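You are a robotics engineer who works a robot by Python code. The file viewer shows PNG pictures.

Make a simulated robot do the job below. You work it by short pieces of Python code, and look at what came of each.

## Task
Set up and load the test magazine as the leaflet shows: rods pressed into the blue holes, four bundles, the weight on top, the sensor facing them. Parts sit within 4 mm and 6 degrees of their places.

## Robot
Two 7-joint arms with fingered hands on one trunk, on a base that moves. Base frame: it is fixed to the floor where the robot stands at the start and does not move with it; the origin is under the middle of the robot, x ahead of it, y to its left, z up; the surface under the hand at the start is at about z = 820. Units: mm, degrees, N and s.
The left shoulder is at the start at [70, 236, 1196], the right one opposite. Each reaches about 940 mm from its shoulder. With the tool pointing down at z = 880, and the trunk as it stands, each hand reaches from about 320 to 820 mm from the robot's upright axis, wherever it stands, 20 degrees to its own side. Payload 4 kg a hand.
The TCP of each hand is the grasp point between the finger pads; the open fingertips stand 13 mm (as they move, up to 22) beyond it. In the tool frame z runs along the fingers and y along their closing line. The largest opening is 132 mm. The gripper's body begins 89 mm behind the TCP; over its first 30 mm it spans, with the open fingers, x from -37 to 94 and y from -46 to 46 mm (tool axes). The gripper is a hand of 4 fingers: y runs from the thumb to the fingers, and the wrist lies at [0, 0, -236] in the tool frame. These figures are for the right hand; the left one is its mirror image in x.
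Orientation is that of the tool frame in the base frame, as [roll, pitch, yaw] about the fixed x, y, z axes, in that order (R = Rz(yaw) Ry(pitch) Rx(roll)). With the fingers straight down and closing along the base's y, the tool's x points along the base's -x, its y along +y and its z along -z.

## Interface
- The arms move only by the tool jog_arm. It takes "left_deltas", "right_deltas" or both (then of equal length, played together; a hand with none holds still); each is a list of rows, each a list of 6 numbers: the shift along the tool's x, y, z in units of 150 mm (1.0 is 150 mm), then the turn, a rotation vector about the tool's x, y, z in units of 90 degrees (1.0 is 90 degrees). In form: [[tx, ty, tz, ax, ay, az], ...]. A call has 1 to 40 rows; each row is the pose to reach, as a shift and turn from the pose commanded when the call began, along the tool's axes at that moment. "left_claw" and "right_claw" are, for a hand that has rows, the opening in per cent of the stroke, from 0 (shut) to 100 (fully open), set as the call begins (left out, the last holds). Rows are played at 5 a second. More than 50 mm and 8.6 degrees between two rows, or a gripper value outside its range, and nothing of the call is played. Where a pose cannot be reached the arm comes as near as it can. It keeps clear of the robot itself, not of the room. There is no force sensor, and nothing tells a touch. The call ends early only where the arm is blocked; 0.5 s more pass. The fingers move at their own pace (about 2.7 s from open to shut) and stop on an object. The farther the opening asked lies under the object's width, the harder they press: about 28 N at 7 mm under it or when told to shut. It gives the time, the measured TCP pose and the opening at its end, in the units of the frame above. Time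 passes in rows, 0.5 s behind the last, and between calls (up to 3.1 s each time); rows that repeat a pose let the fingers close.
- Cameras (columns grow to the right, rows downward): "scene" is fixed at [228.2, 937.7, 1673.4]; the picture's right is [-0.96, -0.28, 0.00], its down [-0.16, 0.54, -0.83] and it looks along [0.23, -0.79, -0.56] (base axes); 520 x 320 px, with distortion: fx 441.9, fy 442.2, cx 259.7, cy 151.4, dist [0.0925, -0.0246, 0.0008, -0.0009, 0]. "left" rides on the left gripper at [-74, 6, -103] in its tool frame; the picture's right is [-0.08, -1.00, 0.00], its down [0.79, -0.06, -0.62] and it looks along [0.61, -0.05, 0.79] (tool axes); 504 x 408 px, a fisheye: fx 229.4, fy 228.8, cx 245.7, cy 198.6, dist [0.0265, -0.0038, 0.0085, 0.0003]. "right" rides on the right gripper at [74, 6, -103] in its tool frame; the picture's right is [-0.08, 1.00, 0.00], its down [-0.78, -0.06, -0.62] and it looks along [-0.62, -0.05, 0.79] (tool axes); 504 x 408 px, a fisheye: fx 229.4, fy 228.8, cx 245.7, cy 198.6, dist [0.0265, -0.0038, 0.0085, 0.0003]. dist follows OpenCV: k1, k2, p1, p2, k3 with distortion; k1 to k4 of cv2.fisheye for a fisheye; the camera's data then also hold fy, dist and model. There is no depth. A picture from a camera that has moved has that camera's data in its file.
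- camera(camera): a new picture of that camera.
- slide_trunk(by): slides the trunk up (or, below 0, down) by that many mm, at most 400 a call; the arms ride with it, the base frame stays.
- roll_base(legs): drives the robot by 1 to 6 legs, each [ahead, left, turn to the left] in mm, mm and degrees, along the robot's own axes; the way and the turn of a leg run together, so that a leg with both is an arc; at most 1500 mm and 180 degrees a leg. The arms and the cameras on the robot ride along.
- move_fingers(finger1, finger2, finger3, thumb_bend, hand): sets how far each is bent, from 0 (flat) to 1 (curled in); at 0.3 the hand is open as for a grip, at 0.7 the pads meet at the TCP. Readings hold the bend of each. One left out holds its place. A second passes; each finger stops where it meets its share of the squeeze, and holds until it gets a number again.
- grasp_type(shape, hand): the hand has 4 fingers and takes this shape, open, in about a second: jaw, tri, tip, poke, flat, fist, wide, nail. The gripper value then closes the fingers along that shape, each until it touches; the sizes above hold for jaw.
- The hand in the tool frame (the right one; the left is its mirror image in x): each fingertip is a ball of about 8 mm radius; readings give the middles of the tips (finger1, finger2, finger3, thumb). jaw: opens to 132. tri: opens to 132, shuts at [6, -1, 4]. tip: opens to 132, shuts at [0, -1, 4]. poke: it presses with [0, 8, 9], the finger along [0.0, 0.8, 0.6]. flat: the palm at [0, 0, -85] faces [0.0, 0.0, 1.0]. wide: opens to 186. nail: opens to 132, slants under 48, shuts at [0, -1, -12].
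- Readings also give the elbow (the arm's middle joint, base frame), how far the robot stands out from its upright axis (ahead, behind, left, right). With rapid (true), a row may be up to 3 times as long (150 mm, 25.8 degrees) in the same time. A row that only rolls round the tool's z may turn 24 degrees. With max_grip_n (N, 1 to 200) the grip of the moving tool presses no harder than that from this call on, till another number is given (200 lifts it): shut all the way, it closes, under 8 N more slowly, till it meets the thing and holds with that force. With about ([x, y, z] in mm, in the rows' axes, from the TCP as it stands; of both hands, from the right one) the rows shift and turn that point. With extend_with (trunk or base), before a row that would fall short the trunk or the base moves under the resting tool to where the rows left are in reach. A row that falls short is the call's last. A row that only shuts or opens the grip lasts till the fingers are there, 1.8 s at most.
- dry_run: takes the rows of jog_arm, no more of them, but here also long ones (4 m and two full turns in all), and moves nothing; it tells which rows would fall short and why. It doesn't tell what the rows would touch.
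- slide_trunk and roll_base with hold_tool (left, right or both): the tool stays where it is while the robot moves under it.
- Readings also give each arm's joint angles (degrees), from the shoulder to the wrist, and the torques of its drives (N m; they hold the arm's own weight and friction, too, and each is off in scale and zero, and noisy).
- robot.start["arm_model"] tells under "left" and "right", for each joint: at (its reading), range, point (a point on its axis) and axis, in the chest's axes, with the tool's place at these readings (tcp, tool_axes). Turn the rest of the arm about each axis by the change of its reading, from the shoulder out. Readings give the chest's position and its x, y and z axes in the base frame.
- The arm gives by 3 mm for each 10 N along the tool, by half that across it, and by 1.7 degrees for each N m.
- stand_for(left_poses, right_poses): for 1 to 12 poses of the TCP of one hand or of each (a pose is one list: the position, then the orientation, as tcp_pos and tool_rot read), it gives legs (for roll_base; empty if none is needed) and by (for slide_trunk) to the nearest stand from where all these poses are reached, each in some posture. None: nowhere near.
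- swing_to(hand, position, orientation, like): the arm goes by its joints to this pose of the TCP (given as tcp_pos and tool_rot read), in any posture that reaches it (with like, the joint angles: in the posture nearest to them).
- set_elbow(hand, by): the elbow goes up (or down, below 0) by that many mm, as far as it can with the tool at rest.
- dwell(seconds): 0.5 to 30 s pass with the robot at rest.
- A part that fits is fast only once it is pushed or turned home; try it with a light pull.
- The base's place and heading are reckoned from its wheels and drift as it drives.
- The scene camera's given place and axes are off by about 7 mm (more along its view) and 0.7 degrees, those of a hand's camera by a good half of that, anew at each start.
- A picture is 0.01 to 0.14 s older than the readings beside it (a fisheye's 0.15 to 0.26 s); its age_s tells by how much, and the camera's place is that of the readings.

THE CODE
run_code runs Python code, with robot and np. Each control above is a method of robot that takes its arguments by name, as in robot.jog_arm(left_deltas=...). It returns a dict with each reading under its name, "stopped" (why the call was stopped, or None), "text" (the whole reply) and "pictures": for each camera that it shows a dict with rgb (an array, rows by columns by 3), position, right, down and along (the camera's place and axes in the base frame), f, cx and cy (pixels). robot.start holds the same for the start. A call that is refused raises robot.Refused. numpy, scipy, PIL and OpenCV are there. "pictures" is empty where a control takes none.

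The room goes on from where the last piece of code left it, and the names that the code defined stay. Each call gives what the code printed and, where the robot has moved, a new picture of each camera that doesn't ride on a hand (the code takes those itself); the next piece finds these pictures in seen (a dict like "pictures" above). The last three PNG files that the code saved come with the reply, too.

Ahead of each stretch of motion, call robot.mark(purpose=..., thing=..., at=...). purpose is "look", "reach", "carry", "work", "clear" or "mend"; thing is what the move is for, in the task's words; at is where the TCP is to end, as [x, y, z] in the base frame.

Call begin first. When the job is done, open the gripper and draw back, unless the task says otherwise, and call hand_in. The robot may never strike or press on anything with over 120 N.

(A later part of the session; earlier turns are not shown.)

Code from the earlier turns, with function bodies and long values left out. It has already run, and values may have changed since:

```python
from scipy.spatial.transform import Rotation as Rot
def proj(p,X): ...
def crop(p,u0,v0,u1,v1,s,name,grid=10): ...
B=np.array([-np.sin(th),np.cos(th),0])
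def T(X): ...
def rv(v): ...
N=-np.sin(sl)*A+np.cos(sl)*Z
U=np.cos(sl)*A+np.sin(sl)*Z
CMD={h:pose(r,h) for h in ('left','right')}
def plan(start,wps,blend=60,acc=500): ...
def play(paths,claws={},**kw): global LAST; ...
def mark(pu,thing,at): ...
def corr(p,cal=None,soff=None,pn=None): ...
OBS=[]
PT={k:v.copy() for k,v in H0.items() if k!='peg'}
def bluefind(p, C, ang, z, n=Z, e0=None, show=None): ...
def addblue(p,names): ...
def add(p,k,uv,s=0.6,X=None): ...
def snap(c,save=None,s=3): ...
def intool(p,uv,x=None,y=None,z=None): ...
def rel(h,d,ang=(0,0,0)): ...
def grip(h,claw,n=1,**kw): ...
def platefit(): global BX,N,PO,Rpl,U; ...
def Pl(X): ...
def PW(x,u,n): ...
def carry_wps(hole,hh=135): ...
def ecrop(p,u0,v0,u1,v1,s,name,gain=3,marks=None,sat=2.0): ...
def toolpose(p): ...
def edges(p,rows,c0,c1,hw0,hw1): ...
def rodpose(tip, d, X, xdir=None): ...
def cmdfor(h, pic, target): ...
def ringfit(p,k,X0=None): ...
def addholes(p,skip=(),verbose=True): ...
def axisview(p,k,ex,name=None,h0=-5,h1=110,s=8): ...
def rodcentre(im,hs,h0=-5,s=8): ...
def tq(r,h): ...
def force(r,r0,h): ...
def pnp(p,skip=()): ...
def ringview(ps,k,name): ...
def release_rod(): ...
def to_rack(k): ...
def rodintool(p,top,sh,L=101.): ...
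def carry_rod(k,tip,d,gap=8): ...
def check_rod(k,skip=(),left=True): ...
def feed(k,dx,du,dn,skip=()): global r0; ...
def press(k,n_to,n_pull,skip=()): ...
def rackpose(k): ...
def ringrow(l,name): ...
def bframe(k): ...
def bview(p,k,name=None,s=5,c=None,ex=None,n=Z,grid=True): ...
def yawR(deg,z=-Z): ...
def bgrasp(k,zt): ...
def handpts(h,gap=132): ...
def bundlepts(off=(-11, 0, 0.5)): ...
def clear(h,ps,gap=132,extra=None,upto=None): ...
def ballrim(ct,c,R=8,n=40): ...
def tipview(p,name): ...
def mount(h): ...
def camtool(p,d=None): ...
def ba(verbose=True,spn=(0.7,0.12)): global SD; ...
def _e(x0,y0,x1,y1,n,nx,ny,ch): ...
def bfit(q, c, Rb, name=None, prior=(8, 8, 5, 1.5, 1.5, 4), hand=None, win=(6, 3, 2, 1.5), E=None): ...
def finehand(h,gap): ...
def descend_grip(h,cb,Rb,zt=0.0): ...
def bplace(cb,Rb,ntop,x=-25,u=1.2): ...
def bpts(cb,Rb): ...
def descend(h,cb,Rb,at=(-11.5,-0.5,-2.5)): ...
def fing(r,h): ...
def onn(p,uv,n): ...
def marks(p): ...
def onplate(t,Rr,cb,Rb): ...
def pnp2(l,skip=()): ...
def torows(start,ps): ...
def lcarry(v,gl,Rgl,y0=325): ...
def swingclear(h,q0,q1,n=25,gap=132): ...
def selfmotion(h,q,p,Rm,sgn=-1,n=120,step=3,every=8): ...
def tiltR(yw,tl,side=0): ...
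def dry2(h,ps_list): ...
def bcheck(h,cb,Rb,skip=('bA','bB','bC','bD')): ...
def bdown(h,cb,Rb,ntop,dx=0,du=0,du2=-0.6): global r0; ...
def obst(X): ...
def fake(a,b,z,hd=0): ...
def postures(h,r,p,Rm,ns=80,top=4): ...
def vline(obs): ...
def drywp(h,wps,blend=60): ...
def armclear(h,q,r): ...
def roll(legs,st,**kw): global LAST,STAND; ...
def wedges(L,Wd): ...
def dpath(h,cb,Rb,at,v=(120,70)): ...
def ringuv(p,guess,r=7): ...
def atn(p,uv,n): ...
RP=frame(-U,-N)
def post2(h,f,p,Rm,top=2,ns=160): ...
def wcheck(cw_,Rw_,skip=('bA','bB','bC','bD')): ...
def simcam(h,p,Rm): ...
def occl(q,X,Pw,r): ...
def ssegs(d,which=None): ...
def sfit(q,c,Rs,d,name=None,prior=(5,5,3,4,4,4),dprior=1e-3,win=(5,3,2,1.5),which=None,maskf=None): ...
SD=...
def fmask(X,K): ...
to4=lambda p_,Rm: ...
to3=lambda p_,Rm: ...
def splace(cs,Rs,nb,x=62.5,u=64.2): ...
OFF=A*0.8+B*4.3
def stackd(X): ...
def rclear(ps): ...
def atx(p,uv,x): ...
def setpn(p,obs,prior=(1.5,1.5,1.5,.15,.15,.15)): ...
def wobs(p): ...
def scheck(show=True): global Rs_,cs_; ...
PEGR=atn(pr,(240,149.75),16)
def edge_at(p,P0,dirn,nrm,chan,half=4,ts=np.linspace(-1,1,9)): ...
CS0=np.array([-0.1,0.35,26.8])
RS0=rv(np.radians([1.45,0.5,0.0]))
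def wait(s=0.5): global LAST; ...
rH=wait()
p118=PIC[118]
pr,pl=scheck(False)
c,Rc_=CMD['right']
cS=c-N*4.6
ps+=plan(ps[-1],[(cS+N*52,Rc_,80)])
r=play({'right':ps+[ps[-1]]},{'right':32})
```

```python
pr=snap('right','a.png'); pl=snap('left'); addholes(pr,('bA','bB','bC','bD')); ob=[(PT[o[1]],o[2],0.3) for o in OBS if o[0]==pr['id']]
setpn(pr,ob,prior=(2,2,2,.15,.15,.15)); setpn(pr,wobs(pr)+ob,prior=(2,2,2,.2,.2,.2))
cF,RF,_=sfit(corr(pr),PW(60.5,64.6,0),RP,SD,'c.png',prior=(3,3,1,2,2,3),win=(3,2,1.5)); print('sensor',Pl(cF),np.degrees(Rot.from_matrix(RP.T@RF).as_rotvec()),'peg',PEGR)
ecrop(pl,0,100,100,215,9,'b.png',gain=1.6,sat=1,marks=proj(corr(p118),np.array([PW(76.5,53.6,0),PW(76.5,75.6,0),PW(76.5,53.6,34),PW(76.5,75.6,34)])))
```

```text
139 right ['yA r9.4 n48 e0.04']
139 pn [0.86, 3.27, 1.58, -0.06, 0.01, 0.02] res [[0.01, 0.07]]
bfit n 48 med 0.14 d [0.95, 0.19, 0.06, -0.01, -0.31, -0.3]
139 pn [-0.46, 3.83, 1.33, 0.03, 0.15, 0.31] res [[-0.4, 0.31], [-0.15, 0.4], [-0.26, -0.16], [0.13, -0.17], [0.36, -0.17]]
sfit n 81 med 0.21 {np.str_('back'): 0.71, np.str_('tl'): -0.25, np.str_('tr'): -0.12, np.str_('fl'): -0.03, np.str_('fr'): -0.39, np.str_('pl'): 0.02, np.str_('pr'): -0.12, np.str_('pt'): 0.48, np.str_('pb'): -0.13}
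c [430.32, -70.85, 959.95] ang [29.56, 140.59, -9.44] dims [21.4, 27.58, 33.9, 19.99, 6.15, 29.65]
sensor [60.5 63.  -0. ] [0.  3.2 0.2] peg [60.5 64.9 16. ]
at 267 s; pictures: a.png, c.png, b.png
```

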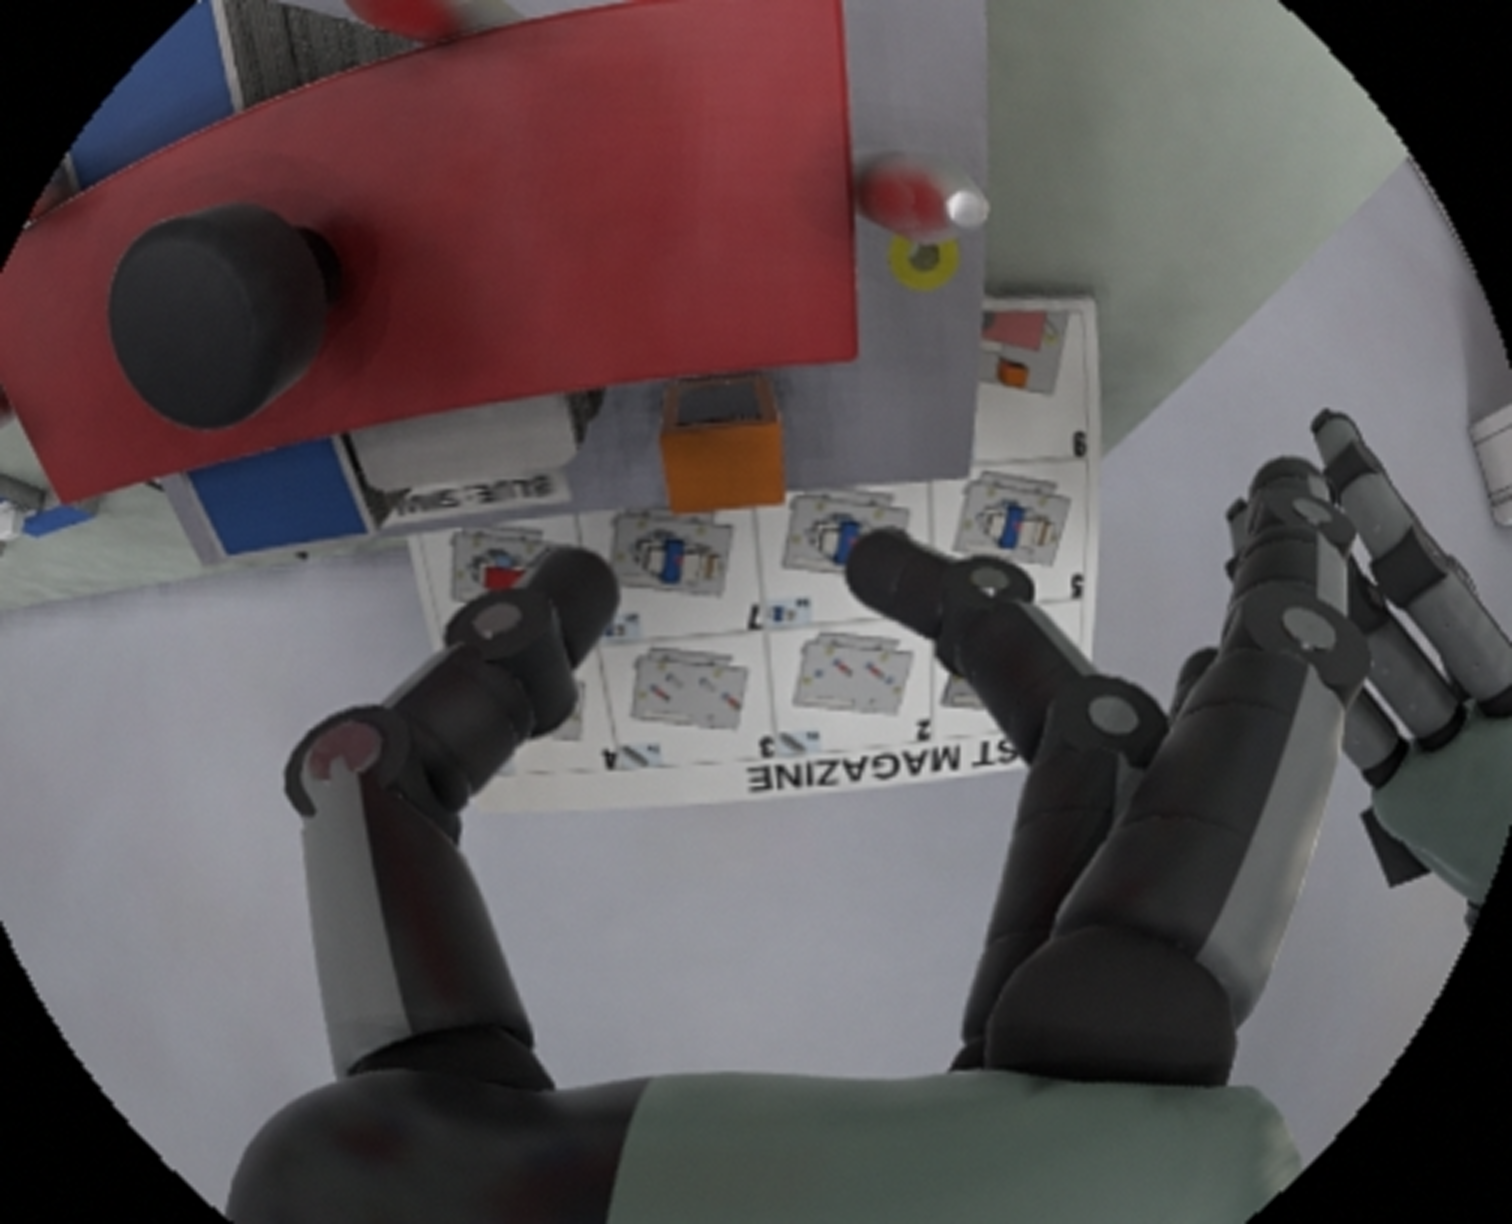

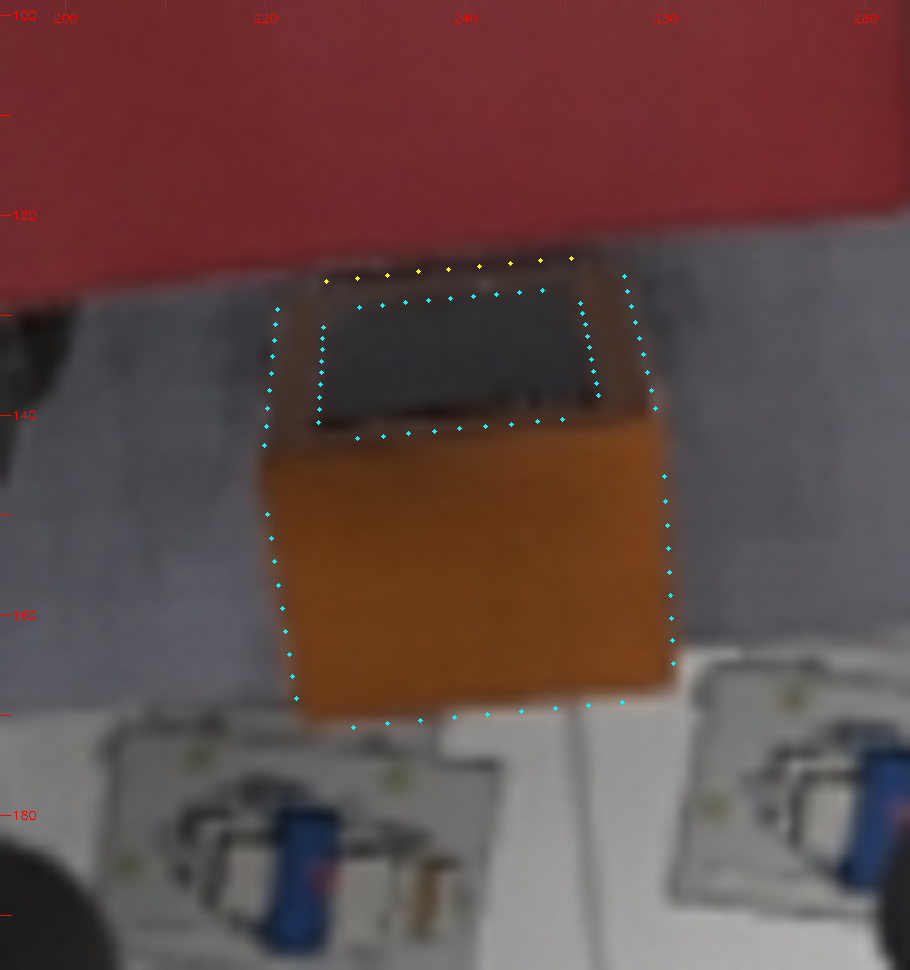

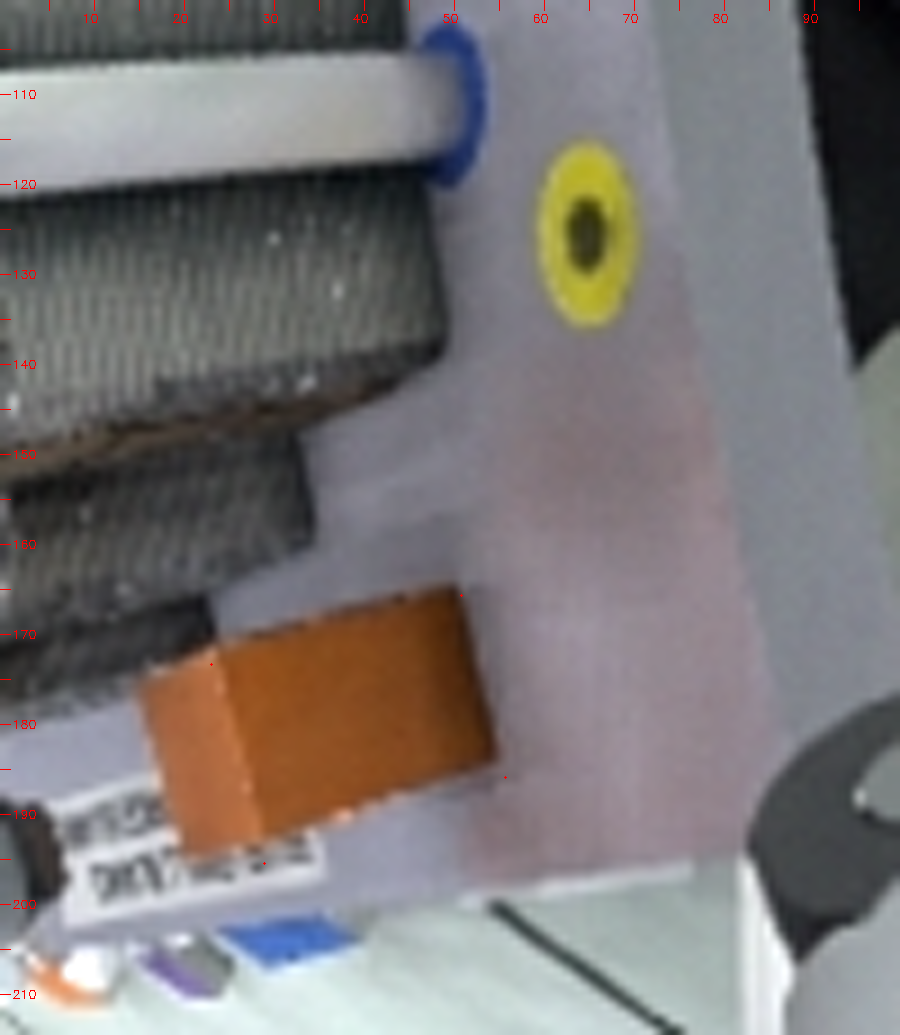

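```python
c,Rc_=CMD['right']; okk=False
for end in [(c+N*75-BX*190+U*75,Rc_),(c+N*70-BX*200+U*90,rv(B*np.radians(10))@Rc_),(c+N*60-BX*150+U*60,Rc_)]:
    wr=[(c+N*30+U*15-BX*15,Rc_,160,20),end+(220,)]; psR=plan(CMD['right'],wr); t_=dry2('right',psR); print(T(end[0]),t_[:100])
    Ph,rh=handpts('right',90); X=np.array([Ph@Rm.T+p_-OFF for p_,Rm in psR[1:]]); dmin=(stackd(X)-rh).min(); print('stack',dmin); clear('right',psR[1:],90)
    if t_.startswith('every') and dmin>8: okk=True; break
if okk:
    mark('clear','sensor',end[0])
    r=play({'right':psR+[psR[-1]]},{'right':100})
    pr=snap('right','a.png'); s=snap('scene'); crop(s,140,50,380,230,6,'b.png',grid=0)
```

```text
[ 382.   -81.9 1124.9] every row is in reach
stack 24.490150974761292
7 {'hand': {'plate': (87, 0), 'rods': (43, 0), 'leaf': (265, 0), 'table': (202, 0), 'wall': (478, 6)}}
right stop None t 269.7 T [ 381.2  -82.  1125.6] err(tool) [ 0.1 -0.  -1.1] [0.17, -0.18, -0.11] gap 132.1 q [ 116    4 -128  137  -70  -39  131] chz 1435.5
at 270 s; pictures: scene, a.png, b.png
```

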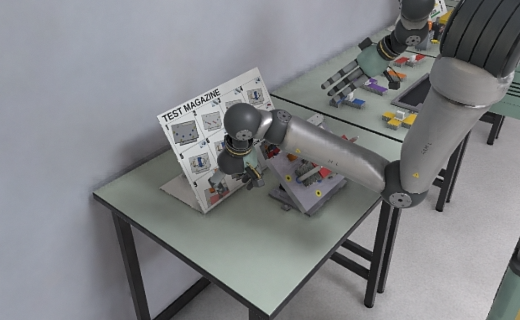

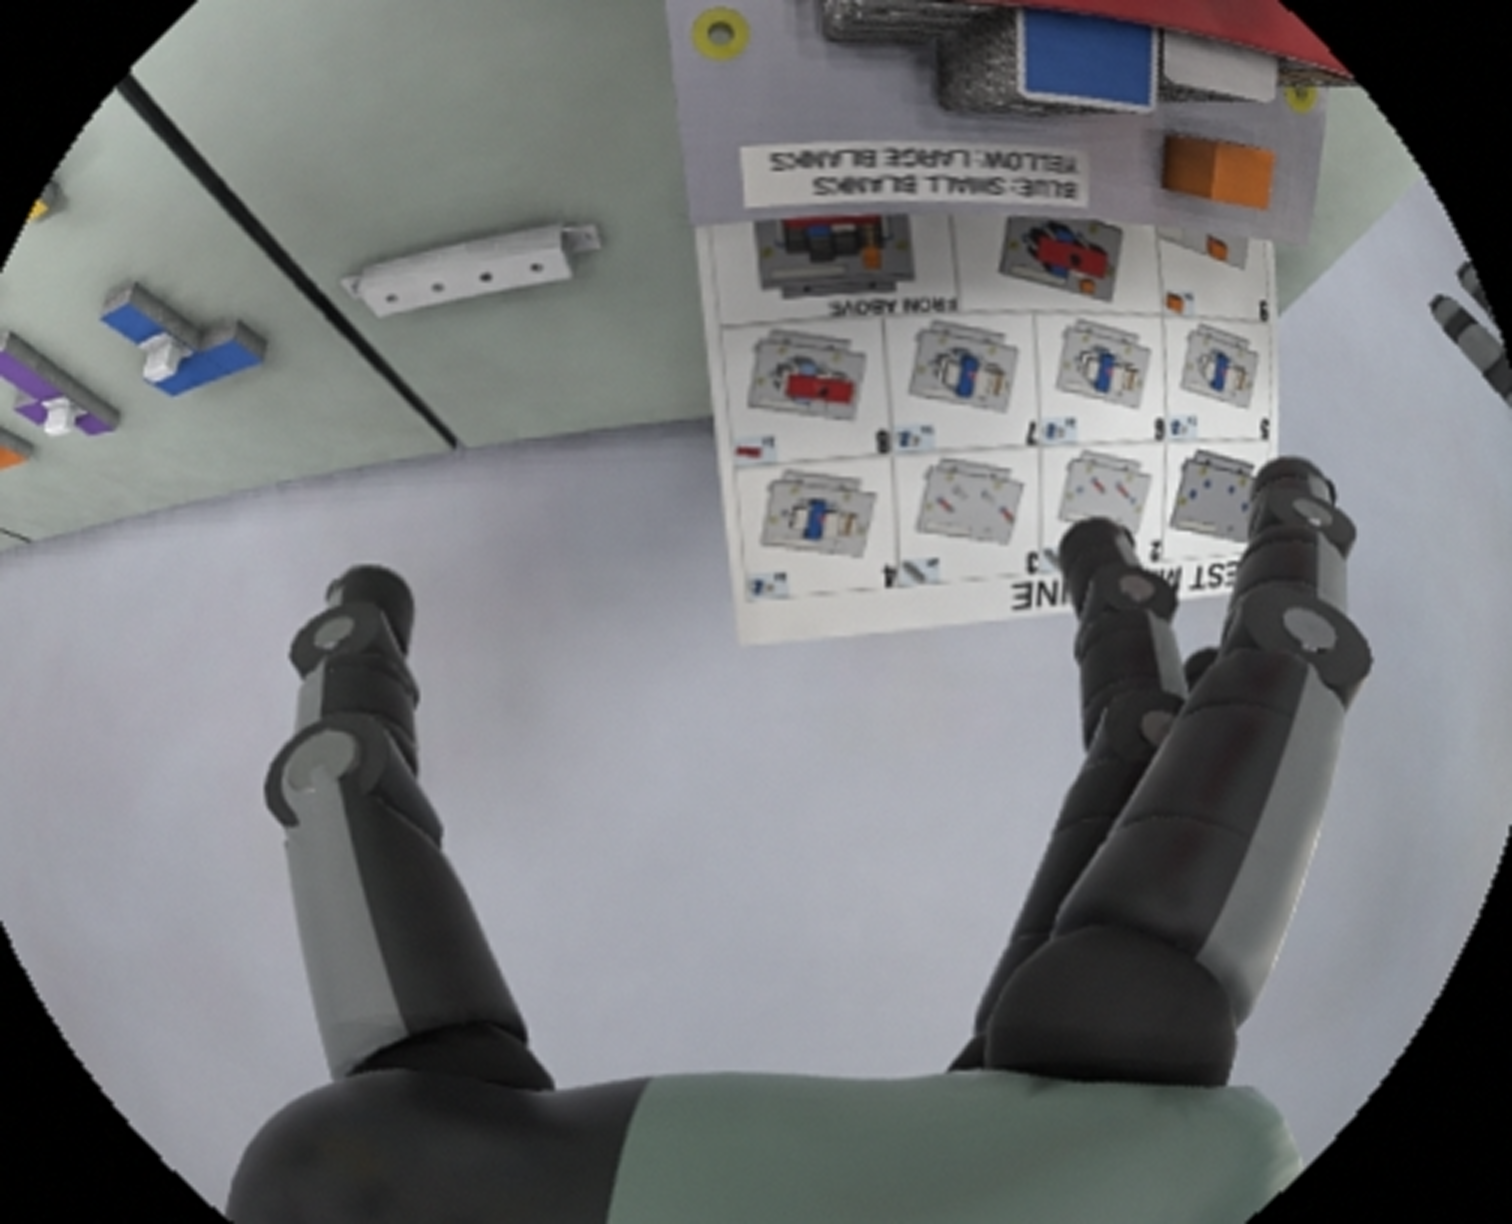

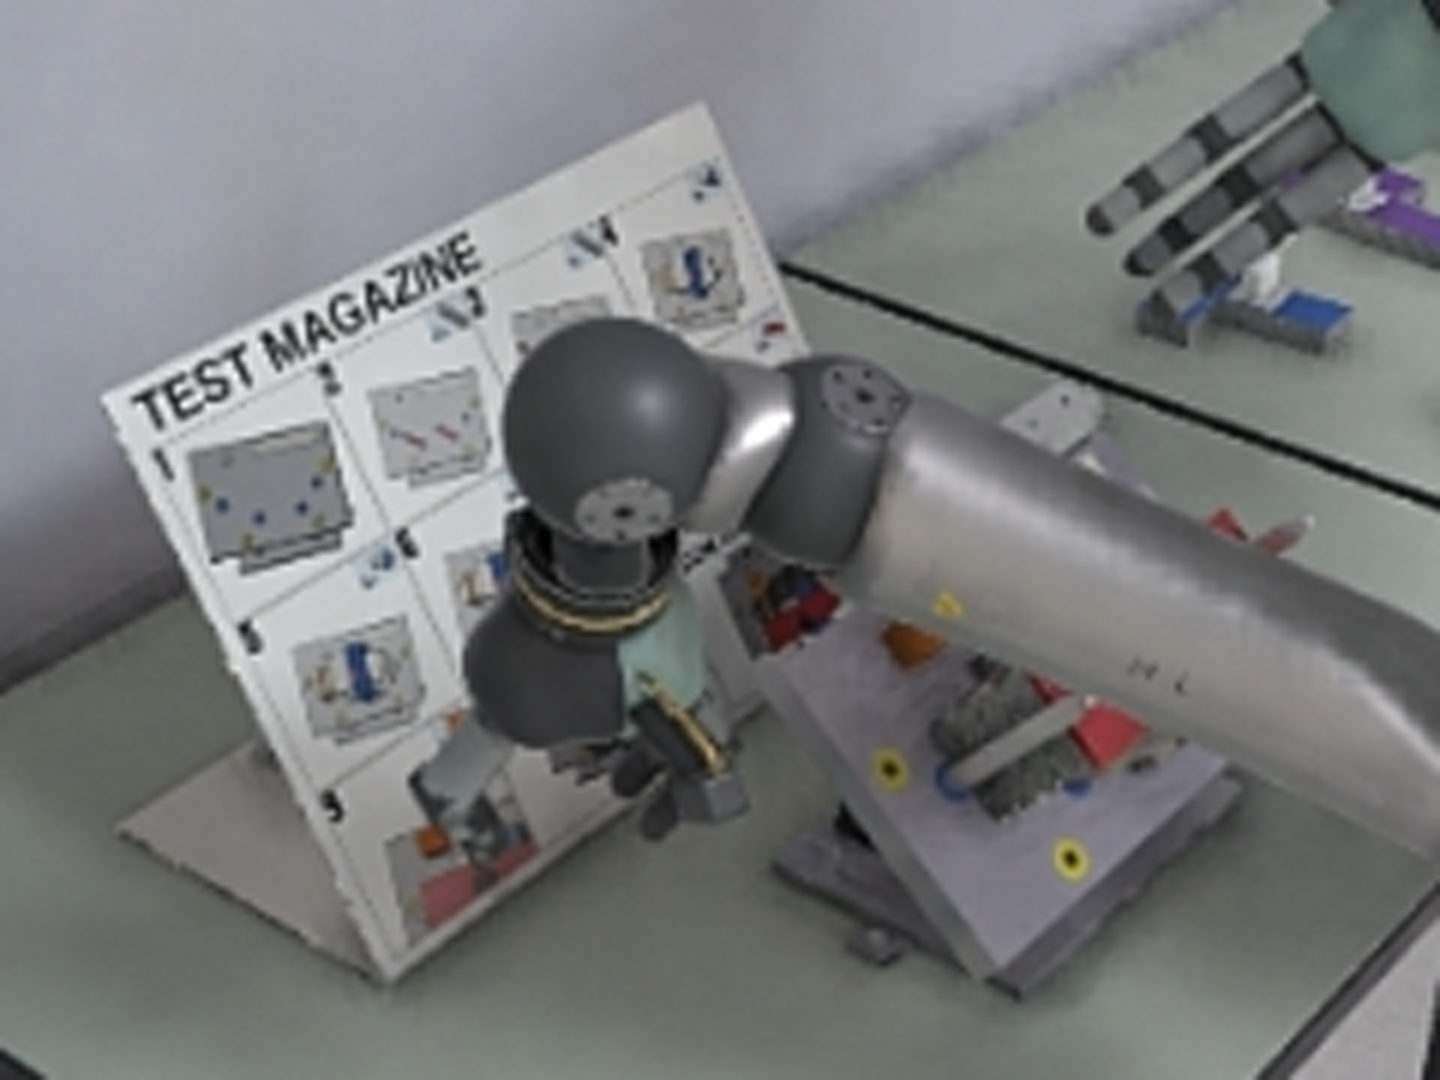

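Request:
hand_in()

```text
Handed in.
```

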